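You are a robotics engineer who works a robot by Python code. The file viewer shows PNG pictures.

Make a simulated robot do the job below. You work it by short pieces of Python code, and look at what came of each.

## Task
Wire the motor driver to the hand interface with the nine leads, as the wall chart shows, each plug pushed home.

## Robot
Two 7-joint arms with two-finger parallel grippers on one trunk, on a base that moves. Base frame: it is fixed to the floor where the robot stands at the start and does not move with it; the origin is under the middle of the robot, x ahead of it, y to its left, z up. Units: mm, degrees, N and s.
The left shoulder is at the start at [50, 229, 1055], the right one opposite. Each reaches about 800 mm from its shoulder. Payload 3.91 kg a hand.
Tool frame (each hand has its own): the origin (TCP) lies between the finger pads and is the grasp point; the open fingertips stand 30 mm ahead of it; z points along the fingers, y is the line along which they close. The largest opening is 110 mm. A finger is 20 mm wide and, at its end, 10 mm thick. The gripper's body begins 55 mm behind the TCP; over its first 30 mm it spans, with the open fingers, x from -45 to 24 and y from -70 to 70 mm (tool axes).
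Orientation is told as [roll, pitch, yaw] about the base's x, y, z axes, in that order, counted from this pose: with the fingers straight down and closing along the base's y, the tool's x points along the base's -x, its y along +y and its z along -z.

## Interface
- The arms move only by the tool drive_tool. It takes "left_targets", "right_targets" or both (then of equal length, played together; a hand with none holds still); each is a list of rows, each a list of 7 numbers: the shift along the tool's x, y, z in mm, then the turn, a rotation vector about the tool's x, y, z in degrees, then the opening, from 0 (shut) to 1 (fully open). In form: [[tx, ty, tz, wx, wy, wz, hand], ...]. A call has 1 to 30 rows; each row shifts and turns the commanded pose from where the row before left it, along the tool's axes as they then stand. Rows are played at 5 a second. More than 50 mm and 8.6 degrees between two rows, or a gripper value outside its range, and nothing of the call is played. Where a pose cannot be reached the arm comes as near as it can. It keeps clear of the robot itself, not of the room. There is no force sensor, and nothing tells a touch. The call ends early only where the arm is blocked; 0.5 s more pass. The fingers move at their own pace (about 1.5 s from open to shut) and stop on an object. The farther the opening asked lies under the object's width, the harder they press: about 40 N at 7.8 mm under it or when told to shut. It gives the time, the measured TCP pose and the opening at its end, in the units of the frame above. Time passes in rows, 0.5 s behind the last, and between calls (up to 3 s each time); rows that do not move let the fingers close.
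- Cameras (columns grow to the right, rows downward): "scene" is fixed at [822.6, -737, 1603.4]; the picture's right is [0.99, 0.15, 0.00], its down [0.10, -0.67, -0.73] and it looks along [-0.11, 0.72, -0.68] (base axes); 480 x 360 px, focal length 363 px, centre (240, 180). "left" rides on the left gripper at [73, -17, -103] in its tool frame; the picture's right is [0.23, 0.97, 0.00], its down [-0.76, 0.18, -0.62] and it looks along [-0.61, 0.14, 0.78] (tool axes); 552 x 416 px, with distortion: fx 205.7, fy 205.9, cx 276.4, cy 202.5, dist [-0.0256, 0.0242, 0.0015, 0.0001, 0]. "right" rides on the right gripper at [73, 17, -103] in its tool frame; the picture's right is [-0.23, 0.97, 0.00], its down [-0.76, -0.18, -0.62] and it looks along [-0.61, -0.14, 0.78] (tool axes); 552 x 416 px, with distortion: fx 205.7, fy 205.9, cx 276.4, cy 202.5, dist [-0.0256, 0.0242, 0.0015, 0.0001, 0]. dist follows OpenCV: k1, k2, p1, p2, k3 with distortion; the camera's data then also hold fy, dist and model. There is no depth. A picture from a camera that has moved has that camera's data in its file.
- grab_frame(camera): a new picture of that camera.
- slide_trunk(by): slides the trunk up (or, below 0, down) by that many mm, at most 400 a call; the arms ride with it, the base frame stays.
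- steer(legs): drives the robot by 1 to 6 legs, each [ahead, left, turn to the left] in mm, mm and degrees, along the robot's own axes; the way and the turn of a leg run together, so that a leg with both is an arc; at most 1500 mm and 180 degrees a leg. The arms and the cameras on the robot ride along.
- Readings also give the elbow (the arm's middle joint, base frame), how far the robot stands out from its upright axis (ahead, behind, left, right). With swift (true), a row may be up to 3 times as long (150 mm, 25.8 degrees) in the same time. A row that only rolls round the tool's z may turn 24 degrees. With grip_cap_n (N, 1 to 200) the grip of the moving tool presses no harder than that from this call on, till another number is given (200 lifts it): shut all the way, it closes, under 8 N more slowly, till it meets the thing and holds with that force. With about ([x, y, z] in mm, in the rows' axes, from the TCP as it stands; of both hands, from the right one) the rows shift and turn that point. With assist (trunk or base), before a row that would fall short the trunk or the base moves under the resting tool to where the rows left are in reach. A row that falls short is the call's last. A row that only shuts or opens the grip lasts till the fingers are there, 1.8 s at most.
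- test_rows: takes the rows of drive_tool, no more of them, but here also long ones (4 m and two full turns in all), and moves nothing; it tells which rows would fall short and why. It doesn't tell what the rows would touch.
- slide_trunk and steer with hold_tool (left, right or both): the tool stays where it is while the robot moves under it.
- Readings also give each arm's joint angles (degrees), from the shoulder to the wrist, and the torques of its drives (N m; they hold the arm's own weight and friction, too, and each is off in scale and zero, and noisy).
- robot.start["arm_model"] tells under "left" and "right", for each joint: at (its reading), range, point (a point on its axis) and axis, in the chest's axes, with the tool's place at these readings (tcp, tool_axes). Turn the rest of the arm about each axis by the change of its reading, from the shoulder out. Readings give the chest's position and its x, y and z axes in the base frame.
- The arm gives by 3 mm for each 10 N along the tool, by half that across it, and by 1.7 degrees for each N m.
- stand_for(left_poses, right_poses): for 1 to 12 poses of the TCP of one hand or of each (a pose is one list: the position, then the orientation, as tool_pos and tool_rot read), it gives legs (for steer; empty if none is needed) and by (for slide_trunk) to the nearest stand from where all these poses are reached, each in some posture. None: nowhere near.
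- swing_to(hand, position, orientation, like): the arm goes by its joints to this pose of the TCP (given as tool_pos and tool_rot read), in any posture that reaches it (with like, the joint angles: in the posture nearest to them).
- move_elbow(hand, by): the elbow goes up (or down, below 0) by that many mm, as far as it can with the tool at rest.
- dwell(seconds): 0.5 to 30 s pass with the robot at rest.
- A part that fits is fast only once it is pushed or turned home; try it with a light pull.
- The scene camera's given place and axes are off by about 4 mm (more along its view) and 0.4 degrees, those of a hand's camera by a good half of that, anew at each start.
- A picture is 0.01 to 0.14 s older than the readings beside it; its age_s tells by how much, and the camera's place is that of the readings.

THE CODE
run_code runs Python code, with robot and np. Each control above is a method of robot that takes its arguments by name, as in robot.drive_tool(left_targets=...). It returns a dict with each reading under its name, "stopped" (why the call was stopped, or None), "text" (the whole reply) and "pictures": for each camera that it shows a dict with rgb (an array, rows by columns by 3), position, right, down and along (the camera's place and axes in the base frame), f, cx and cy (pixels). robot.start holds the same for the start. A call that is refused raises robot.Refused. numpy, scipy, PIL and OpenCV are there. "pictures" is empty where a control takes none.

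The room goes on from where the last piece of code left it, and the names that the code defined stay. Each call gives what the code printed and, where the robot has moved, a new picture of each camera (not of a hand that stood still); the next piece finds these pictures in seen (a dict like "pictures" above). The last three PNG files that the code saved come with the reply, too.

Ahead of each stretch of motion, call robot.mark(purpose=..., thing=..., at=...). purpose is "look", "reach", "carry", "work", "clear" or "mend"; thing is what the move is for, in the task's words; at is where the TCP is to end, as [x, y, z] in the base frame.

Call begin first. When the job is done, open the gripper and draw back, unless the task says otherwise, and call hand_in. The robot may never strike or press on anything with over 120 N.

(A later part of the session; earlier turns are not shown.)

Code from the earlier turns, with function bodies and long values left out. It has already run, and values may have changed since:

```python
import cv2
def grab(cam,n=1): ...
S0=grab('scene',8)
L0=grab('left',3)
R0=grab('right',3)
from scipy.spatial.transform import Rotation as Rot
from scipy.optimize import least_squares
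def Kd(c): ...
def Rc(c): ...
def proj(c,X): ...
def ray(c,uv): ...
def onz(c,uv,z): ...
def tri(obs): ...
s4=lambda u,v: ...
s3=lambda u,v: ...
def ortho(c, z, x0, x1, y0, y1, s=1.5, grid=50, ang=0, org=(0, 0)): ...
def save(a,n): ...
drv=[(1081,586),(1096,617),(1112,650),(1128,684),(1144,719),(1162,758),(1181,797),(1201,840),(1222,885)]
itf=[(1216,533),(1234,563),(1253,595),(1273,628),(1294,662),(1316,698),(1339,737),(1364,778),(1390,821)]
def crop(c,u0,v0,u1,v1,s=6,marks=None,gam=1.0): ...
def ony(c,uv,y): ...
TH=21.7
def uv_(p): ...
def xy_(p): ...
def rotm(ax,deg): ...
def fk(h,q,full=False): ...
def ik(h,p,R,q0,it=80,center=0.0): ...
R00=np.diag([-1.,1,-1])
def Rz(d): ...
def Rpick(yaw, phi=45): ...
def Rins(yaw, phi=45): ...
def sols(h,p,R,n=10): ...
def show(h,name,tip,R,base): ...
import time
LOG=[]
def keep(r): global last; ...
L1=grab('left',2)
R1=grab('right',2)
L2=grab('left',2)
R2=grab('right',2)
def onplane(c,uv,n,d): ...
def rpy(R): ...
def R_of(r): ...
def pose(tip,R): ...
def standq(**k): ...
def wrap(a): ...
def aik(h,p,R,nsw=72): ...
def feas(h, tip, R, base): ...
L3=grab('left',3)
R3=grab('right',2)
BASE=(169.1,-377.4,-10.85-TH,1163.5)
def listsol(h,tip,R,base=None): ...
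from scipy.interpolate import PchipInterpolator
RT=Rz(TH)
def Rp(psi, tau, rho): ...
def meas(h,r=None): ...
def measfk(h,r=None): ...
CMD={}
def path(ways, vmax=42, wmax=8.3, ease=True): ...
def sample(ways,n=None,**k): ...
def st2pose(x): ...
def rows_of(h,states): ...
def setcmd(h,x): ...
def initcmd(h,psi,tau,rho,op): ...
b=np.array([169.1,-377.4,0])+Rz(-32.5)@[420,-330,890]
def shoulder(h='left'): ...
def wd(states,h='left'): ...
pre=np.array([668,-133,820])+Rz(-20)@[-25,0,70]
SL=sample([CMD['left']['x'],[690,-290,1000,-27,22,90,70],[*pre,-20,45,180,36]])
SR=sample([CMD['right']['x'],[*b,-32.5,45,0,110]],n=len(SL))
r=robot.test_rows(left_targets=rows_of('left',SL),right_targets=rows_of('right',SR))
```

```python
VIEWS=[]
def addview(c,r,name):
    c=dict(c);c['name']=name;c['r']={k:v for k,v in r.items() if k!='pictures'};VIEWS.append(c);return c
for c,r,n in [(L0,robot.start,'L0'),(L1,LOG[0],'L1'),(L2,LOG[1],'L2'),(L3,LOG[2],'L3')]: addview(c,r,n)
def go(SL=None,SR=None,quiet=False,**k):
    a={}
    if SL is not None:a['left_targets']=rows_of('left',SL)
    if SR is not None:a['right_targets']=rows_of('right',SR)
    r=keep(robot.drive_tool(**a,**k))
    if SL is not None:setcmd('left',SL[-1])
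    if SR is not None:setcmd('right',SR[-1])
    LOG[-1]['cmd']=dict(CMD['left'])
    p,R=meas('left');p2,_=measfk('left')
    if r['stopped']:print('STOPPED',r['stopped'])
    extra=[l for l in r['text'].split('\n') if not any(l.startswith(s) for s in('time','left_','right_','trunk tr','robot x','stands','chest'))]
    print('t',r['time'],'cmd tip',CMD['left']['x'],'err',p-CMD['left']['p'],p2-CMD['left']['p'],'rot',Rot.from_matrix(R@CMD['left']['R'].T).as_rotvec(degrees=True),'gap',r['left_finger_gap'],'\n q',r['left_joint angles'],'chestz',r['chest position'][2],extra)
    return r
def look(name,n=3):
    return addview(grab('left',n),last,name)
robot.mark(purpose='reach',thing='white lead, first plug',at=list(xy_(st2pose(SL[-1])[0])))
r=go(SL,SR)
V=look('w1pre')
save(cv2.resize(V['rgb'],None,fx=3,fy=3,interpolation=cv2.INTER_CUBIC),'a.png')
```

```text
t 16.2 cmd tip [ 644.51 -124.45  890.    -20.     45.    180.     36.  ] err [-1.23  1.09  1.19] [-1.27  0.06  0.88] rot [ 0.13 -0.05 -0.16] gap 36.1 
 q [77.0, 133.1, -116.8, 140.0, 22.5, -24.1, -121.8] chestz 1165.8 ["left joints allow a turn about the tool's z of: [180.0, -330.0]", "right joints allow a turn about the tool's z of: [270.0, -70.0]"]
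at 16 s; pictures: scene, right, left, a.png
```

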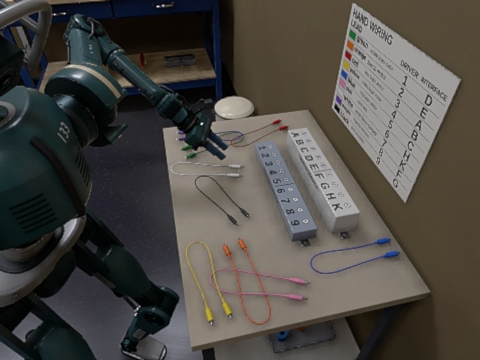

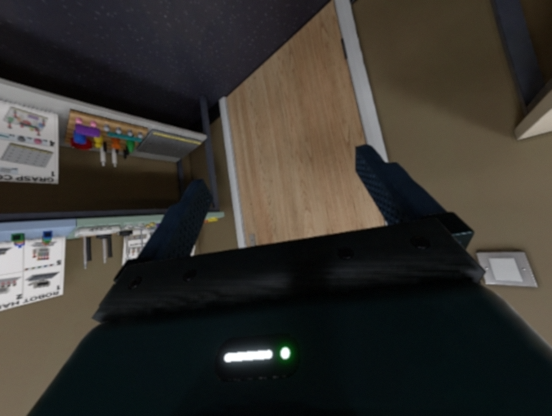

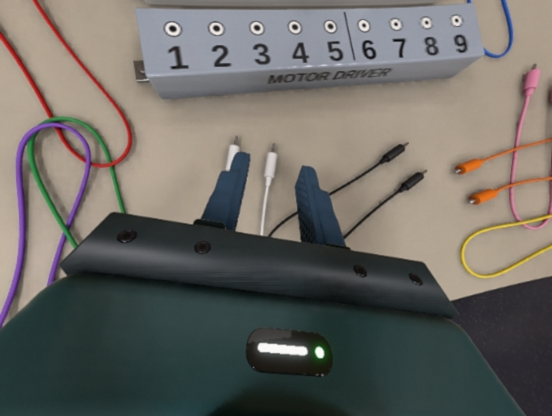

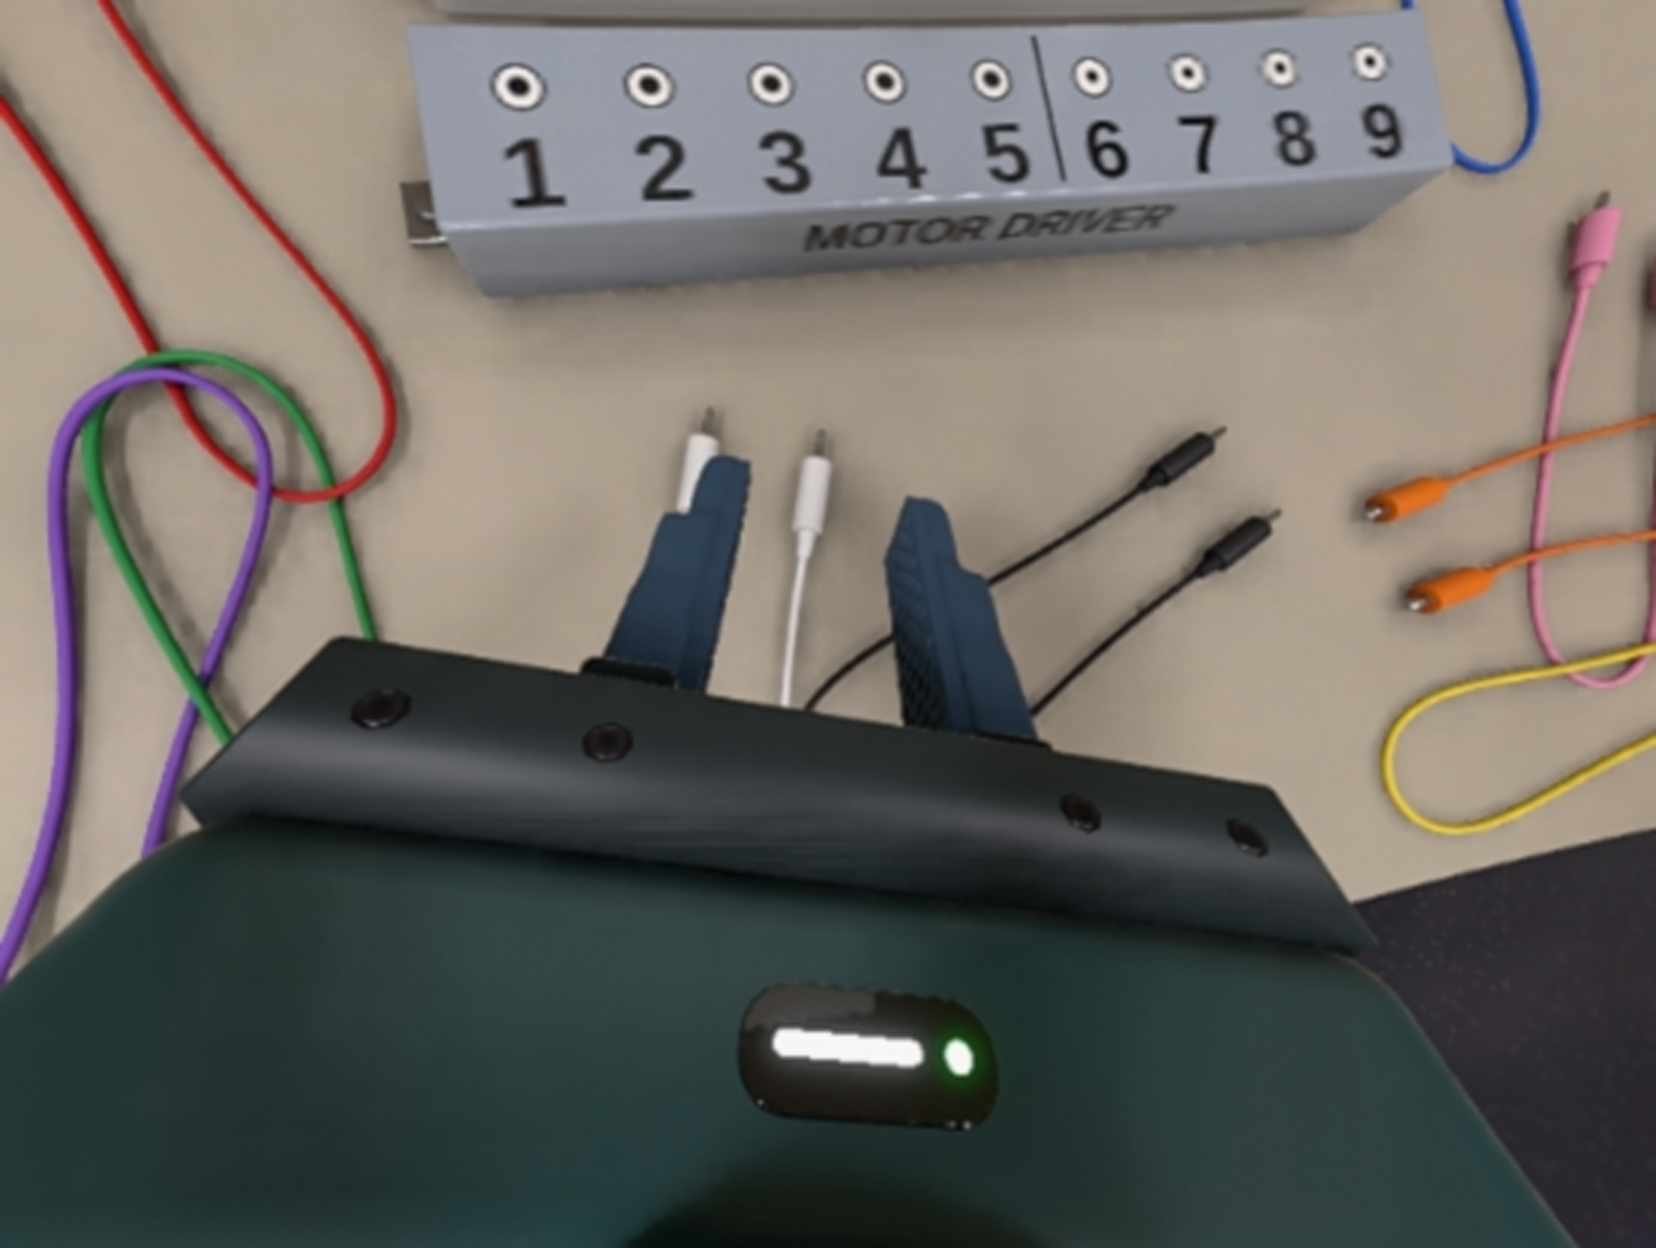

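```python
from scipy.ndimage import map_coordinates,gaussian_filter
def T(c):   # camera dict in table frame
    d=dict(c)
    for k in('position','right','down','along'): d[k]=RT.T@np.array(c[k],float)
    return d
def patch(c,X,half=14,res=0.25):
    g=np.arange(-half,half+1e-6,res);U,Vv=np.meshgrid(g,g,indexing='ij')
    Pw=np.stack([X[0]+U.ravel(),X[1]+Vv.ravel(),np.full(U.size,X[2])],1);uv=proj(c,Pw)
    gray=c['rgbf'].mean(2)
    return map_coordinates(gray,[uv[:,1],uv[:,0]],order=3,mode='nearest').reshape(U.shape),g
def ringfind(c,X,search=8):
    # c in table frame; returns pixel of the socket centre
    p,g=patch(c,X,search+12,0.5);gg=np.arange(-11,11.01,.5);rr=np.hypot(*np.meshgrid(gg,gg))
    t=np.where(rr<3.1,0.15,np.where(rr<7.6,1.,np.where(rr<8.6,.3,.65))).astype(np.float32)
    pxmm=np.linalg.norm(X-c['position'])/c['f'];t=gaussian_filter(t,0.7*pxmm/.5)
    m=cv2.matchTemplate(p.astype(np.float32),t,cv2.TM_CCOEFF_NORMED);i,j=np.unravel_index(m.argmax(),m.shape)
    if i in(0,m.shape[0]-1) or j in(0,m.shape[1]-1): return None,0
    di=(m[i-1,j]-m[i+1,j])/(2*(m[i-1,j]-2*m[i,j]+m[i+1,j]));dj=(m[i,j-1]-m[i,j+1])/(2*(m[i,j-1]-2*m[i,j]+m[i,j+1]))
    Y=X+[(i+di)*.5-search-1,(j+dj)*.5-search-1,0]
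    return proj(c,Y)[0],m[i,j]
SOCK={}
for i in range(9):
    SOCK[str(i+1)]=np.array([809,-62-42*i,853.]);SOCK['ABCDEFGHK'[i]]=np.array([926,-62-42*i,888.])
cams={'L2':T(L2),'L3':T(L3),'w1pre':T(V),'R2':T(R2),'R0':T(R0),'S':T(S0)}
tiles=[]
OB={}
for n,c in cams.items():
    row=[]
    for k in list('123456789ABCDEFGHK'):
        uv,sc=ringfind(c,SOCK[k],9)
        if uv is not None and sc>0.72 and 3<uv[0]<548 and 3<uv[1]<412:
            OB[(n,k)]=uv;Y=onz(c,uv,SOCK[k][2]);print(n,k,uv,round(sc,2),Y[:2]-SOCK[k][:2])
save(crop(V,150,5,260,55,12),'a.png')
save(crop(V,215,125,310,210,12),'b.png')
save(crop(L3,280,100,490,240,7),'c.png')
```

```text
L2 1 [248.42 190.44] 0.82 [-8.9   0.53]
L3 2 [434.78 146.6 ] 0.82 [-6.3  -8.82]
L3 3 [414.47 152.26] 0.83 [-6.64 -7.76]
L3 4 [395.07 157.73] 0.74 [-6.82 -6.62]
L3 5 [376.35 162.9 ] 0.83 [-7.3  -5.56]
L3 7 [340.87 172.7 ] 0.78 [-8.24 -3.1 ]
L3 8 [323.98 177.52] 0.82 [-8.31 -1.88]
R2 1 [455.98 100.63] 0.85 [ 2.36 -8.35]
R2 2 [433.15 108.23] 0.82 [ 2.43 -7.41]
R2 3 [411.9  115.05] 0.87 [ 2.13 -6.06]
R2 4 [391.48 121.76] 0.78 [ 2.29 -5.09]
R2 5 [372.   127.94] 0.89 [ 2.01 -3.95]
R2 6 [353.27 134.02] 0.76 [ 2.09 -2.77]
R2 9 [300.57 150.88] 0.76 [1.64 0.29]
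S 2 [273.57 153.88] 0.74 [-0.1   3.48]
S 3 [277.53 161.92] 0.74 [0.39 3.03]
S 5 [285.57 179.04] 0.79 [0.15 3.73]
S 6 [290.04 188.96] 0.73 [-0.5   1.34]
S 9 [305.04 220.55] 0.73 [-0.37  1.21]
at 16 s; pictures: a.png, b.png, c.png
```

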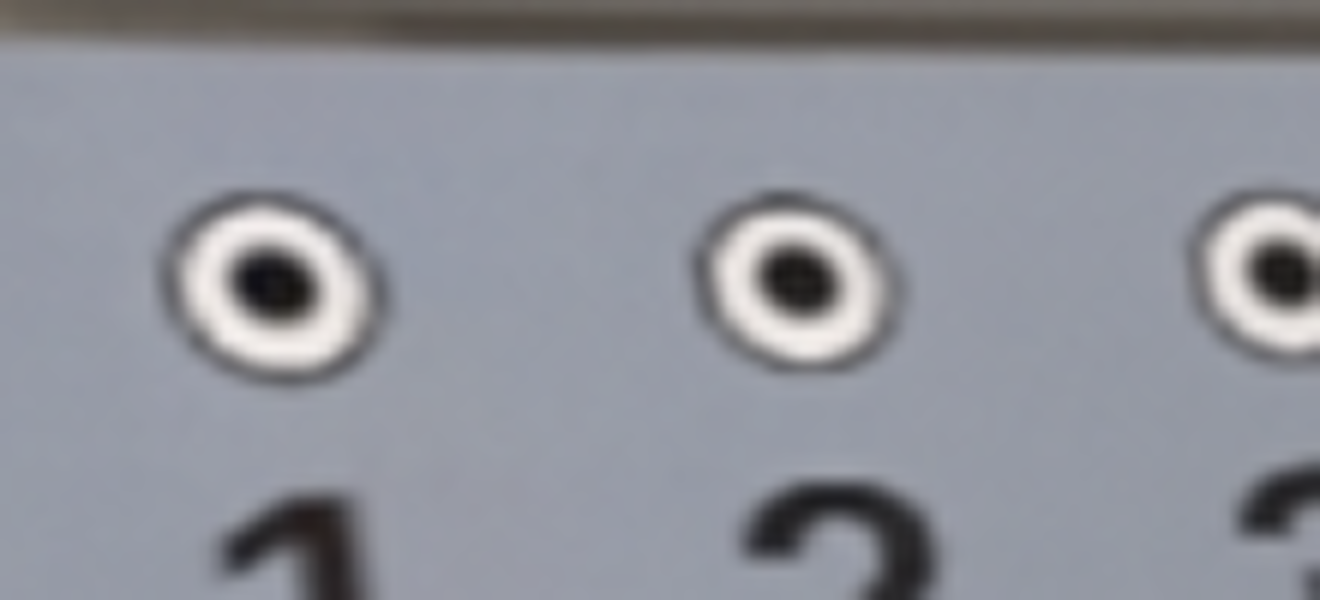

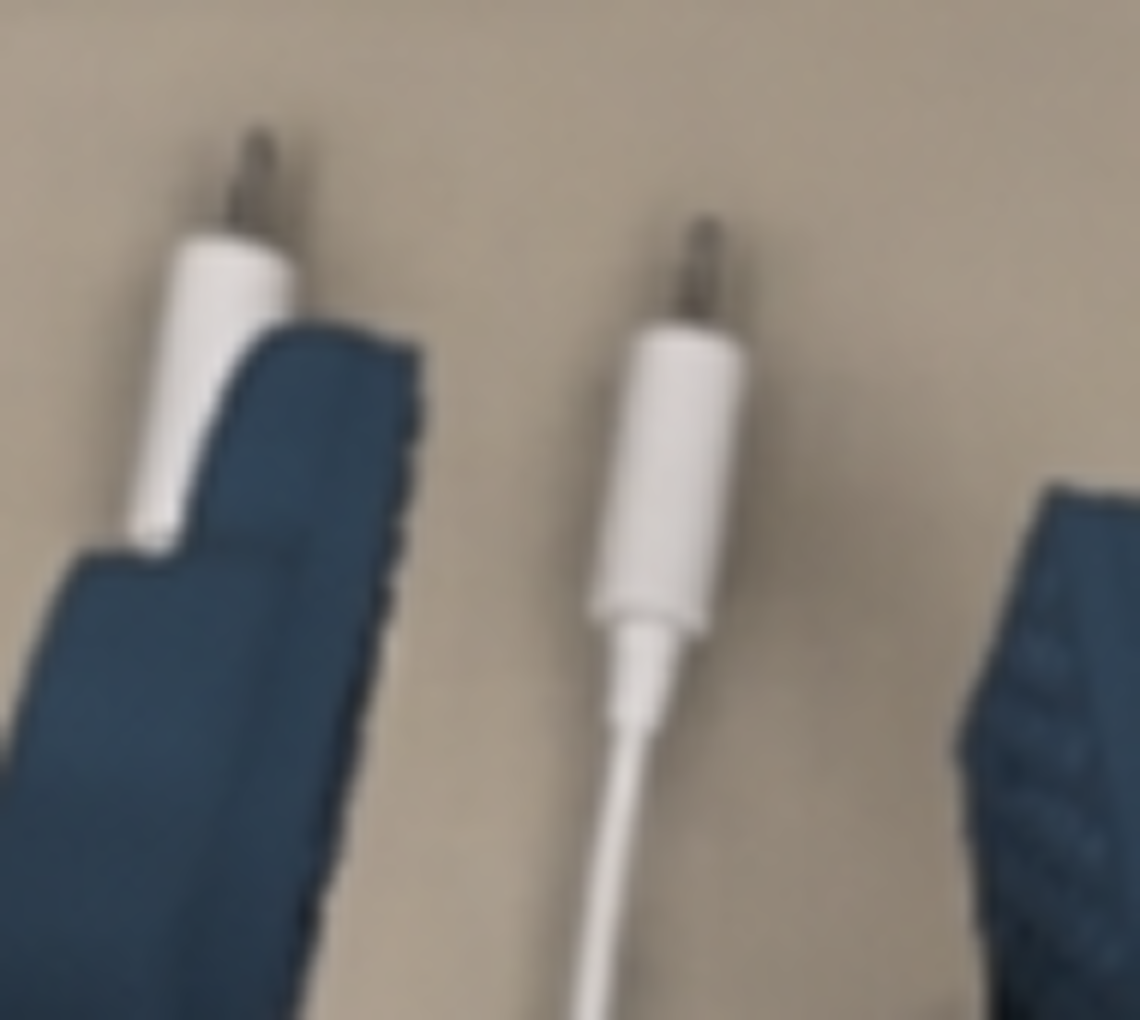

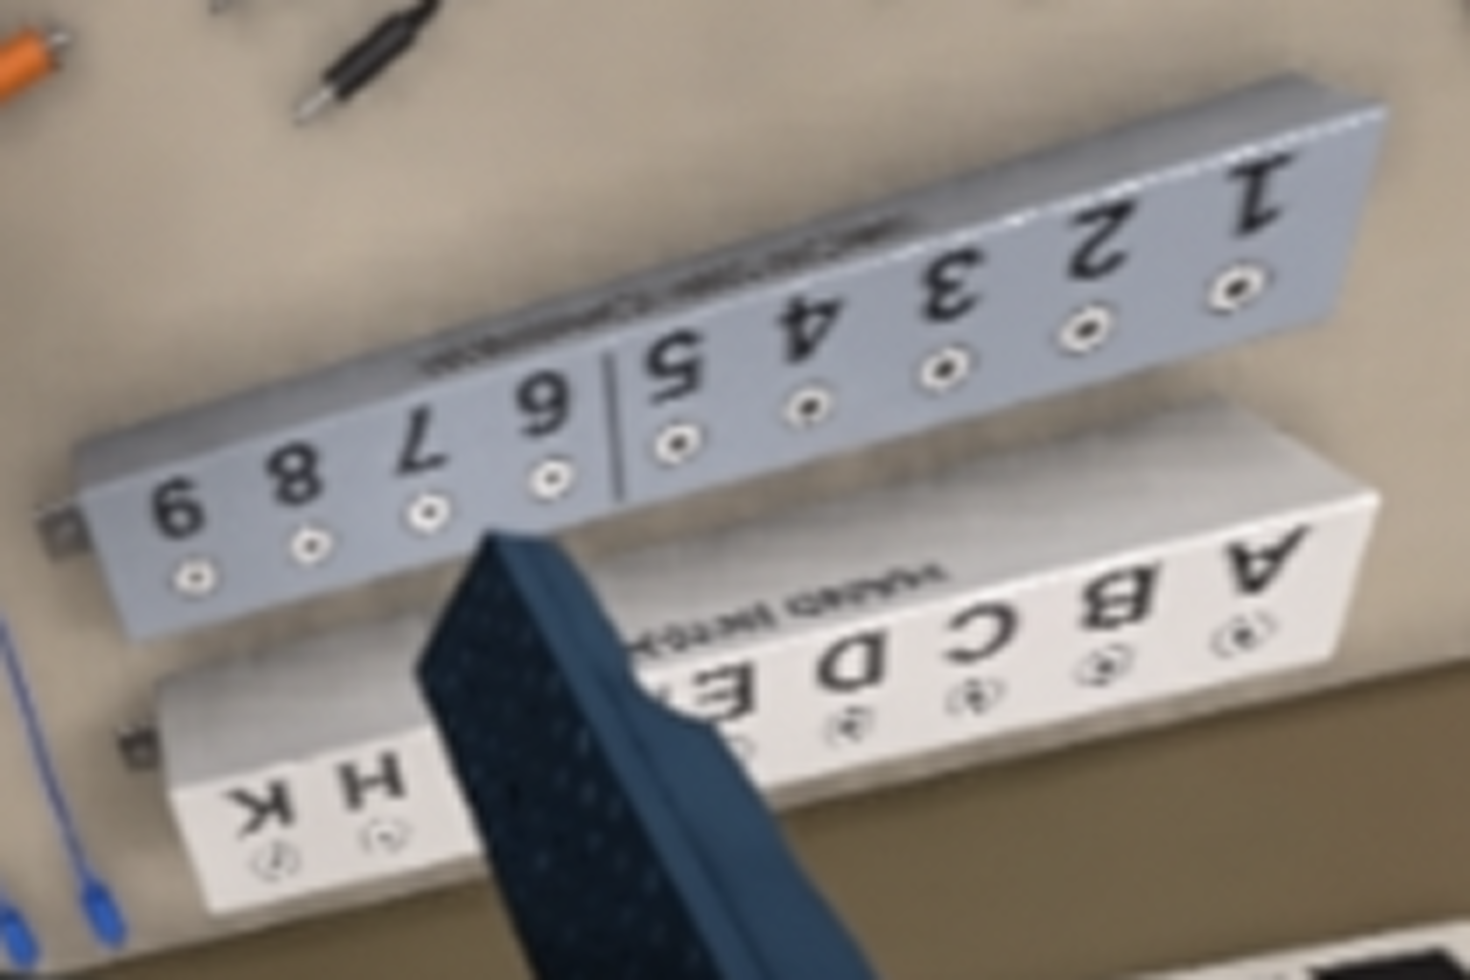

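```python
RVIEWS=[]
for c,r,n in [(R0,robot.start,'R0'),(R1,LOG[0],'R1'),(R2,LOG[1],'R2'),(R3,LOG[2],'R3')]:
    c=dict(c);c['name']=n;c['r']={k:v for k,v in r.items() if k!='pictures'};c['hand']='right';RVIEWS.append(c)
def orth(M): U,_,Vt=np.linalg.svd(M);return U@Vt
NOM={'left':(np.array([73.3,-17.1,-102.7]),orth(np.array([[0.2265,0.974,0.0006],[-0.7618,0.1777,-0.6229],[-0.6068,0.1406,0.7823]]))),
     'right':(np.array([73.0,17.3,-102.7]),orth(np.array([[-0.2275,0.9737,0],[-0.761,-0.178,-0.6238],[-0.6075,-0.1418,0.7815]])))}
MOUNT={'left':np.zeros(6),'right':np.zeros(6),'scene':np.zeros(6)}
def toolprior(c):
    h=c.get('hand','left');p,R=meas(h,c['r']);ct=T(c)
    R2_=Rc(ct).T@NOM[h][1];R=R@Rot.from_rotvec(0.2*Rot.from_matrix(R.T@R2_).as_rotvec()).as_matrix()
    return 0.5*(p+ct['position']-R@NOM[h][0]),R
def camat(c,p,R,m,h='left'):
    d=dict(c);d['position']=p+R@(NOM[h][0]+m[:3]);M=Rot.from_rotvec(m[3:],degrees=True).as_matrix()@NOM[h][1]@R.T
    d['right'],d['down'],d['along']=M;d['tp']=p;d['tR']=R;return d
def C(c,dp=None,m=None):
    if 'r' not in c:
        m=MOUNT['scene'] if m is None else m;d=T(c);d['position']=d['position']+m[:3];d['right'],d['down'],d['along']=Rot.from_rotvec(m[3:],degrees=True).as_matrix()@Rc(d);return d
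    h=c.get('hand','left')
    if 'prior' not in c: c['prior']=toolprior(c)
    p,R=c['prior'];dp=c.get('dp',np.zeros(6)) if dp is None else dp
    return camat(c,p+dp[:3],Rot.from_rotvec(dp[3:],degrees=True).as_matrix()@R,MOUNT[h] if m is None else m,h)
ALL={c['name']:c for c in VIEWS+RVIEWS};S0['name']='S';ALL['S']=S0
cr=lambda u,v,u0,v0,s:((u+.5)/s-.5+u0,(v+.5)/s-.5+v0)
OB={}
for k,u in zip('123456789',[(518,86),(649,86),(771,84),(884,81),(990,79),(1092,76),(1188,72),(1280,68),(1369,62)]): OB['w1pre',k]=np.array(s3(*u))
for k,u in zip('123456789ABCDHK',[(1236,287),(1085,329),(944,369),(809,406),(678,442),(552,478),(428,511),(311,545),(196,577),(1243,635),(1104,666),(974,695),(849,725),(384,836),(276,862)]): OB['L3',k]=np.array(cr(*u,280,100,7))
for k in '159': print(k,tri([(C(ALL[n]),OB[n,k]) for n in('w1pre','L3')]))
save(crop(L2,90,140,290,245,8),'a.png');save(crop(R2,270,60,490,215,7),'b.png')
```

```text
1 (array([816.35, -57.3 , 832.61]), [array([0.1, 0.2]), array([0.1, 0.1])])
5 (array([ 814.  , -228.93,  833.91]), [array([0. , 0.3]), array([0.1, 0.1])])
9 (array([ 811.91, -399.38,  835.08]), [array([-0. ,  0.1]), array([0., 0.])])
at 16 s; pictures: a.png, b.png
```

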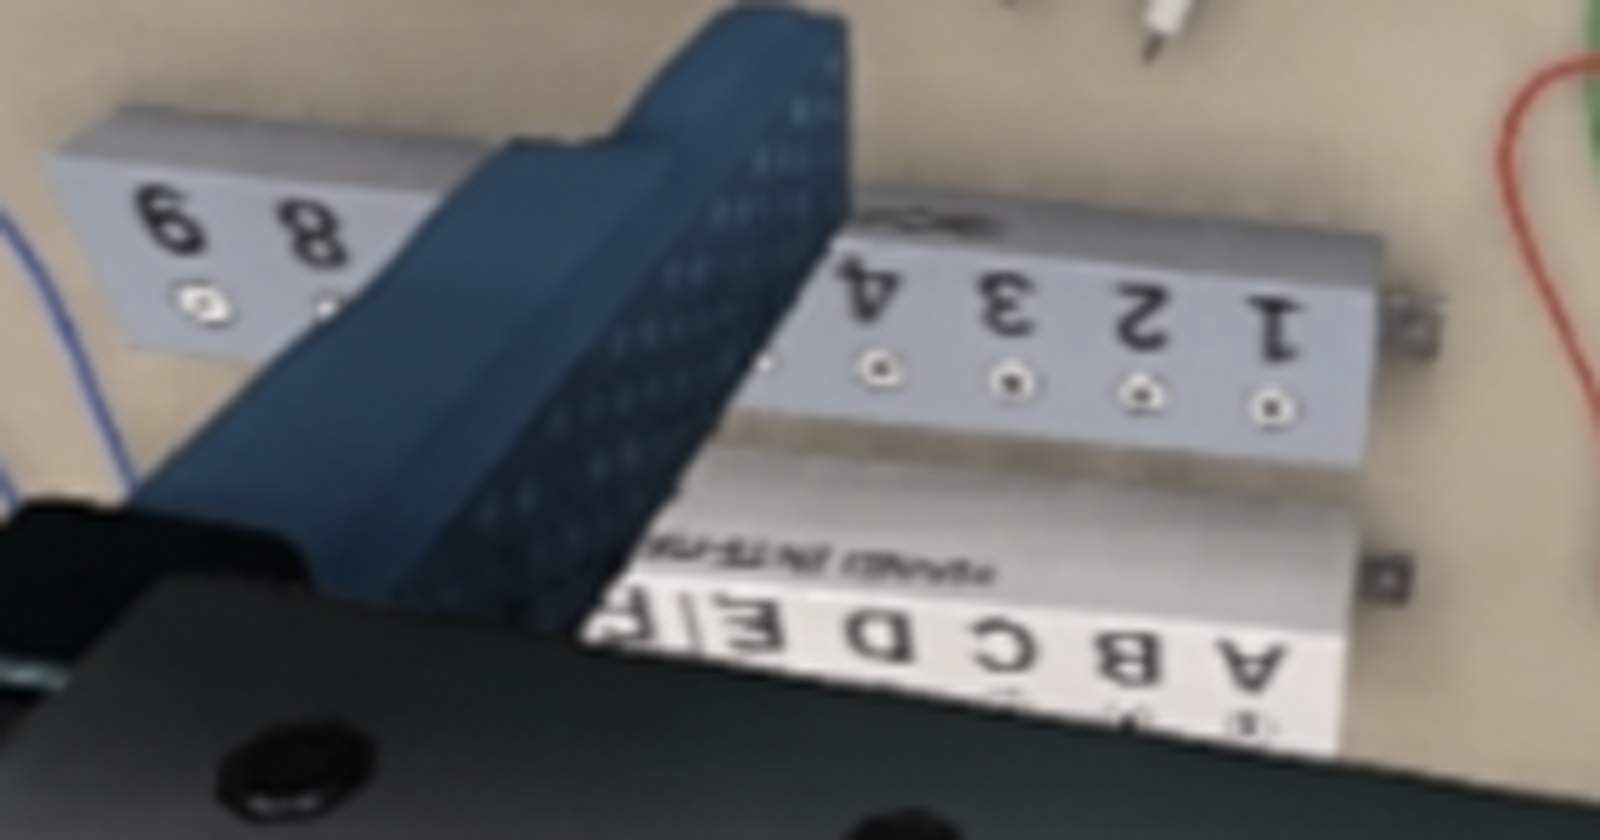

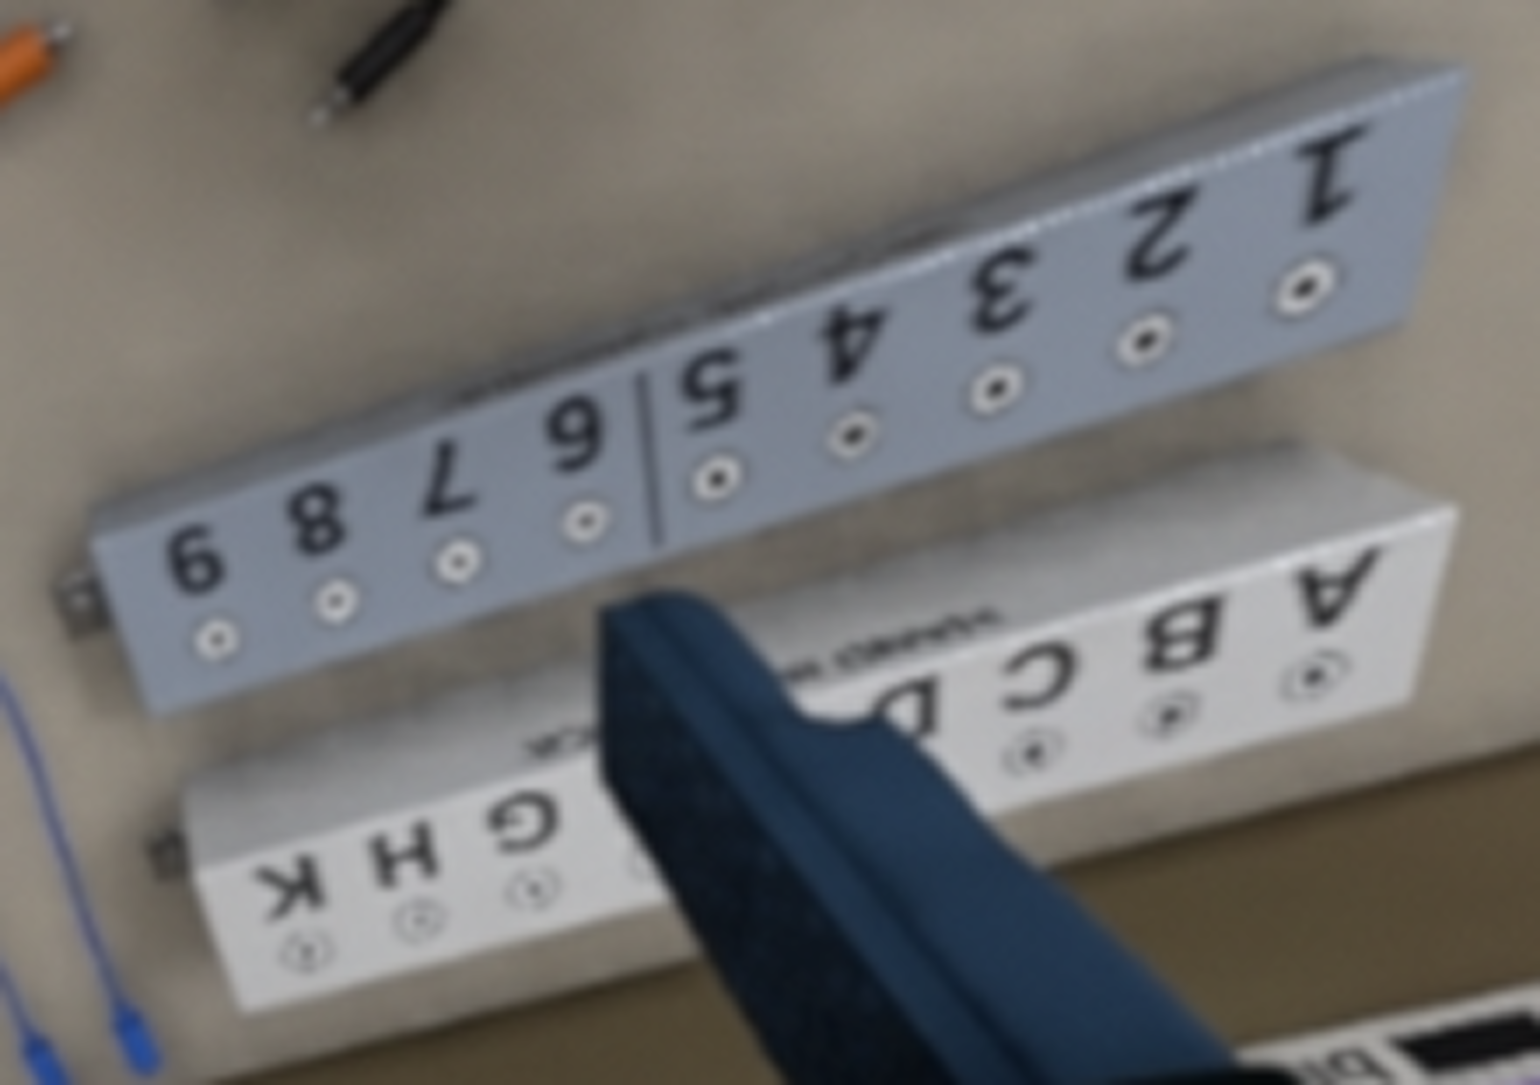

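```python
for k,u in zip('12349A',[(1272,408),(1141,394),(1012,382),(881,368),(204,303),(1247,724)]): OB['L2',k]=np.array(cr(*u,90,140,8))
for k,u in zip('123456789ABCGHK',[(1305,287),(1146,341),(997,388),(854,435),(717,479),(586,521),(459,561),(336,600),(217,639),(1314,678),(1167,716),(1034,753),(533,888),(420,921),(307,951)]): OB['R2',k]=np.array(cr(*u,270,60,7))
for k,u in zip('123456789ABCDEFGHK',drv+itf): OB['S',k]=np.array(s4(*u))
for k,u in zip('123',[(1499,568),(1426,594),(1360,619)]): OB['R0',k]=np.array(s3(*u))
RB,LB=6.0,30.
def contour(c,cen,a,rb=None,lb=None,ns=9,ends=True):
    rb=rb or RB;lb=lb or LB
    d=c['position']-cen;dp=d-(d@a)*a;D=np.linalg.norm(dp);e1=dp/D;e2=np.cross(a,e1);al=np.arccos(rb/D)
    P=[];N=[]
    for sg in(1,-1):
        nrm=np.cos(al)*e1+sg*np.sin(al)*e2
        for s in np.linspace(-.42,.42,ns)*lb: P.append(cen+s*a+rb*nrm);N.append(nrm)
    if ends:
      for sg in(1,-1):
        E=cen+sg*lb/2*a;facing=(c['position']-E)@a*sg>0
        for t in np.radians([-55,-42,-30,30,42,55]):
            rr=np.cos(t)*e1*(-1 if facing else 1)+np.sin(t)*e2;X=E+rb*rr;tg=np.cross(a,rr);vv=X-c['position']
            nrm=np.cross(tg,vv);nrm/=np.linalg.norm(nrm);nrm*=np.sign(nrm@(a*sg*3+rr));P.append(X);N.append(nrm)
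    P=np.array(P);N=np.array(N);uv=proj(c,P);n=proj(c,P+0.2*N)-uv;n/=np.linalg.norm(n,axis=1)[:,None]
    return uv,n
def edges(c,uv,n,rng_=2.5,col=None):
    s=np.arange(-rng_-.6,rng_+.61,.1);Q=uv[:,None,:]+s[None,:,None]*n[:,None,:]
    if 'spl' not in c:
        from scipy.ndimage import spline_filter
        c['spl']=[spline_filter(c['rgbf'][...,k],3) for k in range(3)]
    I=np.stack([map_coordinates(c['spl'][k],[Q[...,1],Q[...,0]],order=3,prefilter=False,mode='nearest') for k in range(3)],-1)
    G=I[:,12:]-I[:,:-12];G=G-0.6*G.mean(-1,keepdims=True);g=np.linalg.norm(G,axis=-1);s2=s[6:-6]
    g=g*(1-0.25*(s2/rng_)**2);i=g.argmax(1)
    return s2[i],g.max(1)*((i>0)&(i<len(s2)-1))
def avec(yaw,pit=0): return Rz(yaw)@np.array([np.cos(np.radians(pit)),0,np.sin(np.radians(pit))])
def fitplug(c,x,z,size=False,rngs=(3,2,1.5,1.2)):
    x=np.array(list(x)+([RB,LB] if size else []),float)
    def con(x): return contour(c,np.array([x[0],x[1],z]),avec(x[2]),*(x[3:5] if size else (None,None)))
    for rg in rngs:
        uv,n=con(x);s,g=edges(c,uv,n,rg);tg=uv+s[:,None]*n;w=np.sqrt(np.minimum(g/(np.median(g)+1e-6),1))
        x0=x.copy()
        r=least_squares(lambda y:np.r_[w*((con(y)[0]-tg)*n).sum(1),0.01*(y-x0)],x,loss='soft_l1',f_scale=.25);x=r.x
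    return x,np.median(np.abs(r.fun[:len(w)])),np.median(g)
def tile(c,pts,half=22,s=5,marks=None,txt=''):
    cen=np.mean(pts,0);u0=int(round(cen[0]))-half;v0=int(round(cen[1]))-half
    M=np.array([[s,0,(-u0+.5)*s-.5],[0,s,(-v0+.5)*s-.5]],float);a=cv2.warpAffine(c['rgb'],M,(2*half*s,2*half*s),flags=cv2.INTER_CUBIC)
    for p in pts: cv2.circle(a,tuple(int(round(t)) for t in M@[*p,1]),1,(0,255,255),-1)
    if marks is not None:
        for p in marks: cv2.drawMarker(a,tuple(int(round(t)) for t in M@[*p,1]),(255,0,255),cv2.MARKER_CROSS,7,1)
    cv2.putText(a,txt,(2,12),0,.45,(255,255,0),1);return a
def sheet(ts,n=7):
    ts=list(ts)+[np.zeros_like(ts[0])]*(-len(ts)%n);return np.vstack([np.hstack(ts[i:i+n]) for i in range(0,len(ts),n)])
c=C(V)
for z in (800,810,819):
    X=onz(c,s3(812,494),z);print(z,fitplug(c,[X[0],X[1],-20],z,True))
save(cv2.resize(L2['rgb'][:260],None,fx=3,fy=3,interpolation=cv2.INTER_CUBIC),'a.png');save(cv2.resize(L3['rgb'][:260],None,fx=3,fy=3,interpolation=cv2.INTER_CUBIC),'b.png');save(cv2.resize(R2['rgb'][:260],None,fx=3,fy=3,interpolation=cv2.INTER_CUBIC),'c.png')
```

```text
800 (array([ 671.47, -136.32,  -19.23,    5.55,   27.15]), np.float64(0.09535689069226067), np.float64(28.29643502524755))
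810 (array([ 668.83, -134.5 ,  -19.24,    5.32,   26.02]), np.float64(0.0955873304572154), np.float64(28.29917155426277))
819 (array([ 666.41, -132.84,  -19.22,    5.1 ,   25.11]), np.float64(0.07262227814395311), np.float64(28.273519322210618))
at 16 s; pictures: a.png, b.png, c.png
```

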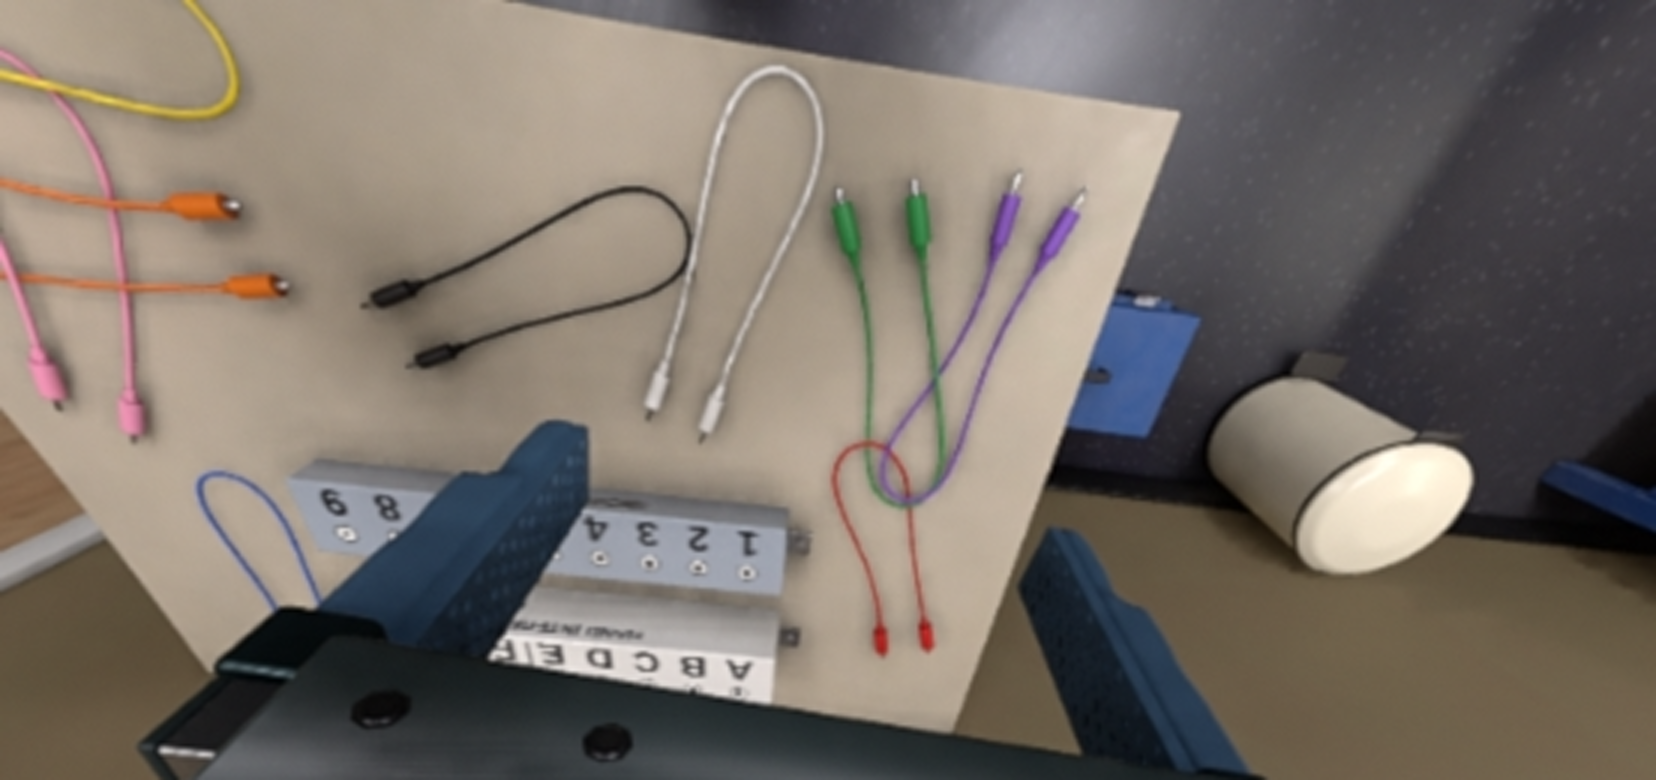

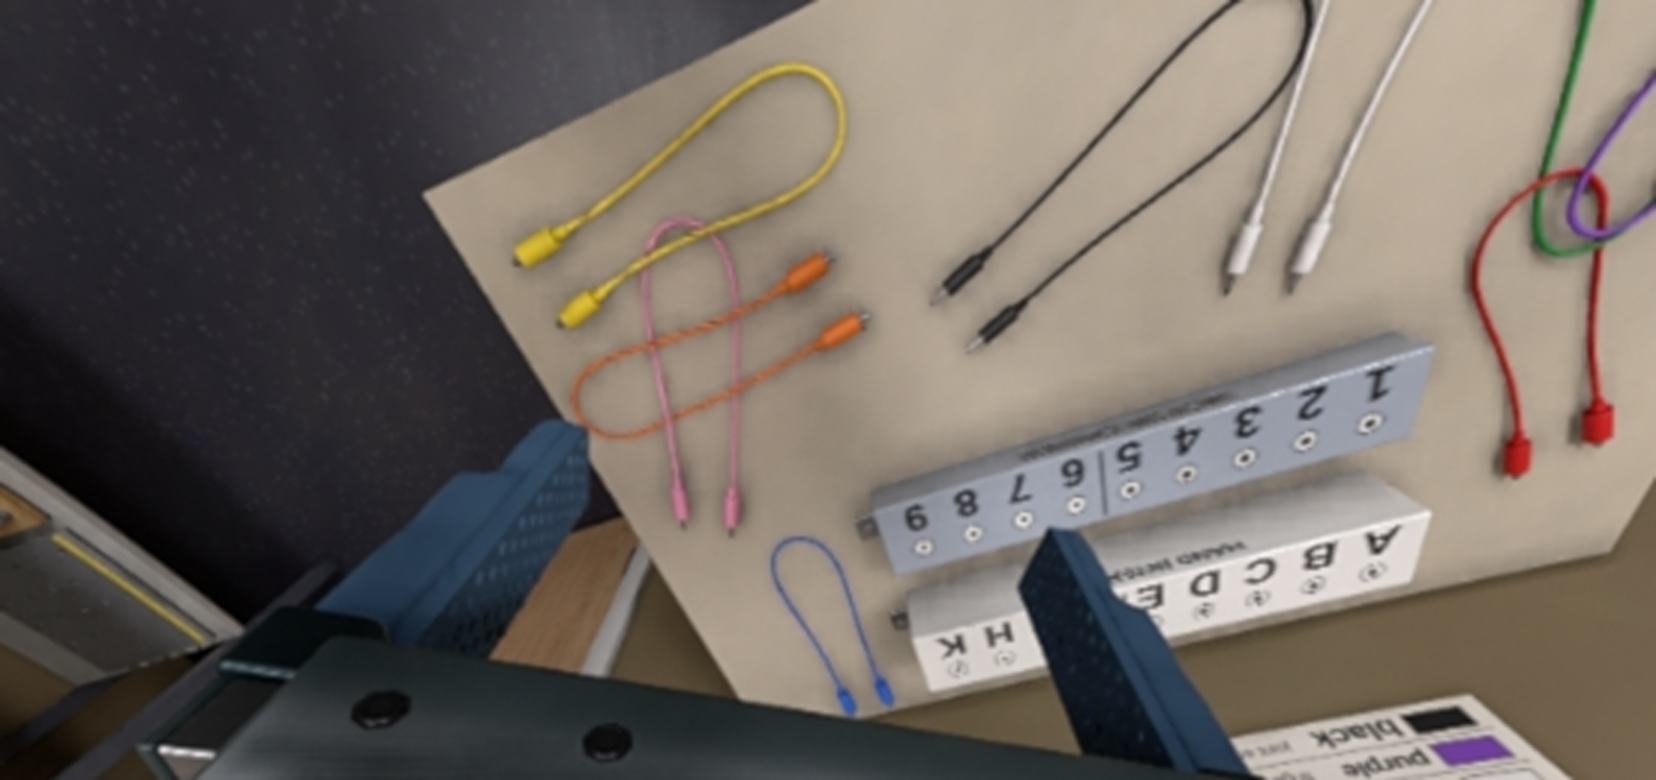

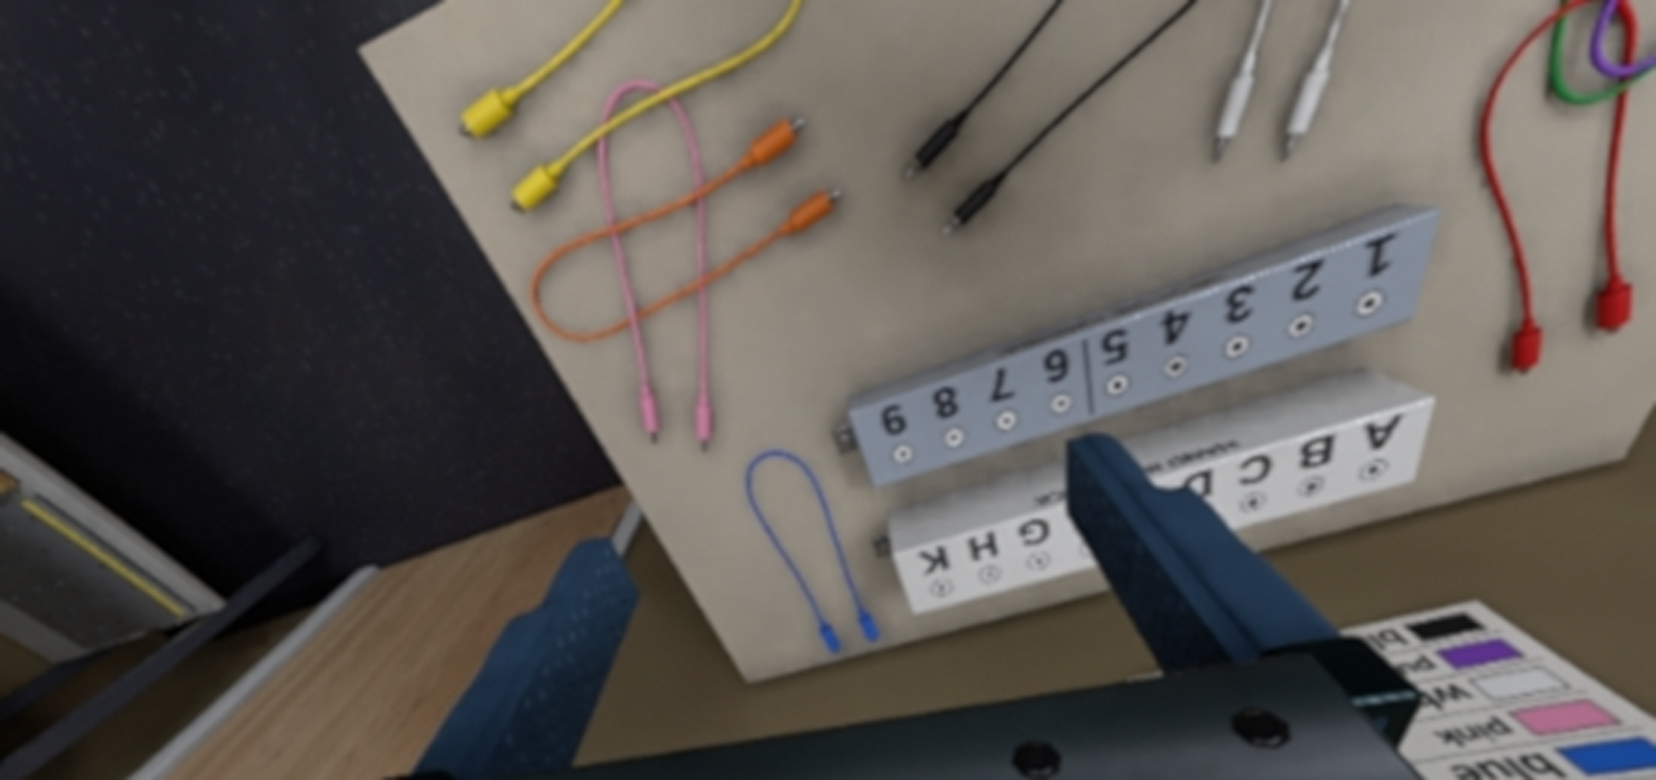

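```python
RB,LB=5.5,26.
YAW={'w0':-22,'w1':-19,'k0':-64,'k1':-64,'o0':93,'o1':93,'y0':-84,'y1':-84,'p0':-21,'p1':-21,'b0':0,'b1':0,'r0':23,'r1':23,'g0':-162,'g1':-162,'u0':170,'u1':155}
CL={'L2':dict(w1=(657,390),w0=(712,413),k1=(393,293),k0=(434,356),o1=(203,206),o0=(256,286),p1=(47,380),p0=(132,415),g0=(845,224),g1=(918,217),u0=(1008,218),u1=(1061,230),r0=(880,640),r1=(926,635)),
'L3':dict(w1=(1244,249),w0=(1311,249),k1=(963,275),k0=(997,326),o1=(809,270),o0=(842,329),y1=(537,247),y0=(580,307),p1=(680,503),p0=(731,510),r0=(1517,456),r1=(1597,423),b1=(846,701),b0=(884,691)),
'R2':dict(w1=(1235,112),w0=(1305,107),k1=(938,143),k0=(974,202),o1=(772,141),o0=(812,211),y1=(487,112),y0=(535,187),p1=(651,414),p0=(703,419),r0=(1526,344),r1=(1613,305),b1=(829,637),b0=(868,625)),
'w1pre':dict(w1=(812,494),k0=(1183,458),k1=(1238,543),o0=(1410,498),o1=(1454,590),p0=(1596,238)),
'L0':dict(u1=(980,473),u0=(920,480),g1=(833,502),g0=(769,522)),
'R0':dict(w0=(1381,436),w1=(1307,456),o1=(891,565),o0=(931,596),y1=(664,598),y0=(704,630),k1=(1030,535),g0=(1592,97))}
CS=dict(u1=(730,530),u0=(733,555),g1=(746,592),g0=(766,622),w0=(943,665),w1=(937,701),o1=(906,1000),o0=(968,975),y1=(836,1260),y0=(909,1236),k1=(931,879),k0=(980,851),p0=(1199,1125),p1=(1183,1189),b0=(1534,964),b1=(1572,1017),r0=(1135,512),r1=(1106,488))
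ts=[]
def addplug(n,k,uv,z=812):
    c=C(ALL[n]);X=onz(c,uv,z);x,res,g=fitplug(c,[X[0],X[1],YAW[k]],z,False,(1.5,1.2,1))
    OB[n,k]=proj(c,[x[0],x[1],z])[0];ts.append(tile(c,contour(c,np.array([x[0],x[1],z]),avec(x[2]))[0],18,4,txt='%s %s %.2f'%(n,k,res)))
for n,d in CL.items():
    for k,u in d.items(): addplug(n,k,s3(*u))
for k,u in CS.items(): addplug('S',k,s4(*u))
save(sheet(ts,11),'a.png')
for n,k,u in [('L0','FL',s3(1064,347)),('L2','FL',s3(1179,112)),('S','FL',s4(653,514)),('L3','FR',s3(423,193)),('R2','FR',s3(359,49)),('S','FR',s4(768,1388)),('L3','BL',s3(1611,551)),('R2','BL',s3(1624,456)),('S','BL',s4(1232,439)),('R2','BR',s3(748,682)),('S','BR',s4(1720,1165))]: OB[n,k]=np.array(u)
def sockpos(g,k):
    # g: [u1,v1,z,angle,pitch, uA,vA,z,angle,pitch]
    i='123456789ABCDEFGHK'.index(k);o=g[:5] if i<9 else g[5:];i=i%9-4;a=np.radians(o[3])
    return np.array([o[0]+i*o[4]*np.sin(a),o[1]-i*o[4]*np.cos(a),o[2]])
G=np.array([810,-228,845,0,42.5,926,-228,880,0,42.5]);PT={};ZP=812.;ZT=806.
SK=list('123456789ABCDEFGHK')
def BA(verbose=True):
    global G,ZP,ZT
    names=sorted({n for n,k in OB if n!='S'});pk=sorted({k for n,k in OB if k not in SK})
    for k in pk:
        if k not in PT: n=[n for n,kk in OB if kk==k][0];PT[k]=onz(C(ALL[n]),OB[n,k],ZP)[:2]
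    by={}
    for (n,k),uv in OB.items(): by.setdefault(n,[]).append((k,uv))
    x0=np.r_[MOUNT['left'],MOUNT['right'],MOUNT['scene'],G,ZP,ZT,np.ravel([PT[k] for k in pk]),np.ravel([ALL[n].get('dp',np.zeros(6)) for n in names])]
    o1=30;o2=o1+2*len(pk)
    def f(x,det=False):
        m={'left':x[:6],'right':x[6:12],'scene':x[12:18]};g=x[18:28];res=[];D={}
        for n,L in by.items():
            c=ALL[n]
            if n=='S':cc=C(c,m=m['scene'])
            else: j=o2+6*names.index(n);cc=C(c,x[j:j+6],m[c.get('hand','left')])
            Xs=[];sg=[]
            for k,uv in L:
                if k in SK: Xs.append(sockpos(g,k));sg.append(c.get('sg',.3 if k in SK[9:] else .2))
                else: j=o1+2*pk.index(k);cn=k in('FL','FR','BL','BR');Xs.append([x[j],x[j+1],x[29] if cn else x[28]]);sg.append(.6 if cn else .35)
            e=proj(cc,Xs)-np.array([uv for k,uv in L]);D[n]=([k for k,_ in L],e);e=(e/np.array(sg)[:,None]).ravel()
            res.append(np.sign(e)*np.sqrt(2*4*(np.sqrt(1+e*e/4)-1)))
        if det:return D
        sm=np.array([2.3,2.3,2.3,.25,.25,.25])
        res+=[m['left']/sm,m['right']/sm,m['scene']/np.array([5,6,6,.4,.4,.4]),(x[o2:].reshape(-1,6)/np.array([.5,.5,.5,.05,.05,.05])).ravel(),[(x[28]-x[29]-RB)/.7,(g[4]-g[9])/.02]]
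        return np.concatenate(res)
    r=least_squares(f,x0,x_scale='jac',max_nfev=25);x=r.x;sd=np.sqrt(np.diag(np.linalg.inv(r.jac.T@r.jac)))
    MOUNT['left'],MOUNT['right'],MOUNT['scene']=x[:6],x[6:12],x[12:18];G=x[18:28];ZP,ZT=x[28:30]
    for i,k in enumerate(pk):PT[k]=x[o1+2*i:o1+2*i+2]
    for i,n in enumerate(names):ALL[n]['dp']=x[o2+6*i:o2+6*i+6]
    for k in SK: SOCK[k]=sockpos(G,k)
    print('left',x[:6],sd[:6],'\nscene',x[12:18],'\nG',G,sd[18:28],'\nZP',ZP,sd[28],'ZT',ZT,'chi',2*r.cost,len(r.fun)-len(x))
    if verbose:
        for n,(ks,e) in f(x,True).items(): print(n,'rms %.2f'%np.sqrt((e**2).mean()),ALL[n].get('dp'),[(k,np.round(a,1).tolist()) for k,a in zip(ks,e) if np.abs(a).max()>.7])
t=time.time();BA();print(time.time()-t,PT)
```

```text
left [ 1.28  2.85 -0.17  0.03  0.06  0.23] [0.79 0.45 1.45 0.08 0.05 0.07] 
scene [  1.77   4.47 -11.12   0.28  -0.04  -0.18] 
G [ 810.26 -228.68  838.72   -0.17   42.11  925.57 -229.05  873.85   -0.18   42.11] [0.84 0.49 1.6  0.09 0.07 1.06 0.64 1.66 0.13 0.07] 
ZP 805.9028144426579 1.6119003192624246 ZT 799.54041274224 chi 145.40306793197922 256
w1pre rms 0.25 [ 0.12 -0.05 -0.01  0.02 -0.01 -0.03] []
L3 rms 0.17 [ 0.03 -0.12  0.12 -0.01 -0.01  0.02] []
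L2 rms 0.22 [-0.1  -0.11 -0.06 -0.03  0.01  0.03] [('FL', [-0.2, -0.9])]
R2 rms 0.18 [-0.37  0.25  0.42  0.03  0.01  0.03] []
S rms 0.28 None [('y0', [0.4, 0.7]), ('FR', [-0.7, -1.2])]
R0 rms 0.24 [ 0.15 -0.31 -0.44 -0.03  0.   -0.03] []
L0 rms 0.69 [ 0.14  0.31  0.04  0.02 -0.01 -0.  ] [('FL', [0.5, 2.1])]
2.3922221660614014 {'BL': array([1042.12,  184.93]), 'BR': array([1039.8 , -643.34]), 'FL': array([463.11, 185.75]), 'FR': array([ 463.15, -641.89]), 'b0': array([1000.7 , -485.26]), 'b1': array([1002.08, -529.2 ]), 'g0': array([546.4 ,  -6.38]), 'g1': array([536.26,  39.6 ]), 'k0': array([ 663.56, -301.6 ]), 'k1': array([ 623.28, -319.22]), 'o0': array([ 630.29, -410.69]), 'o1': array([ 586.2 , -420.69]), 'p0': array([ 740.06, -547.74]), 'p1': array([ 718.58, -587.28]), 'r0': array([903.23,  76.97]), 'r1': array([891.61, 121.5 ]), 'u0': array([529.22,  96.14]), 'u1': array([532.08, 134.34]), 'w0': array([684.33, -96.54]), 'w1': array([ 669.98, -138.02]), 'y0': array([ 554.25, -580.9 ]), 'y1': array([ 511.84, -585.49])}
at 16 s; pictures: a.png
```

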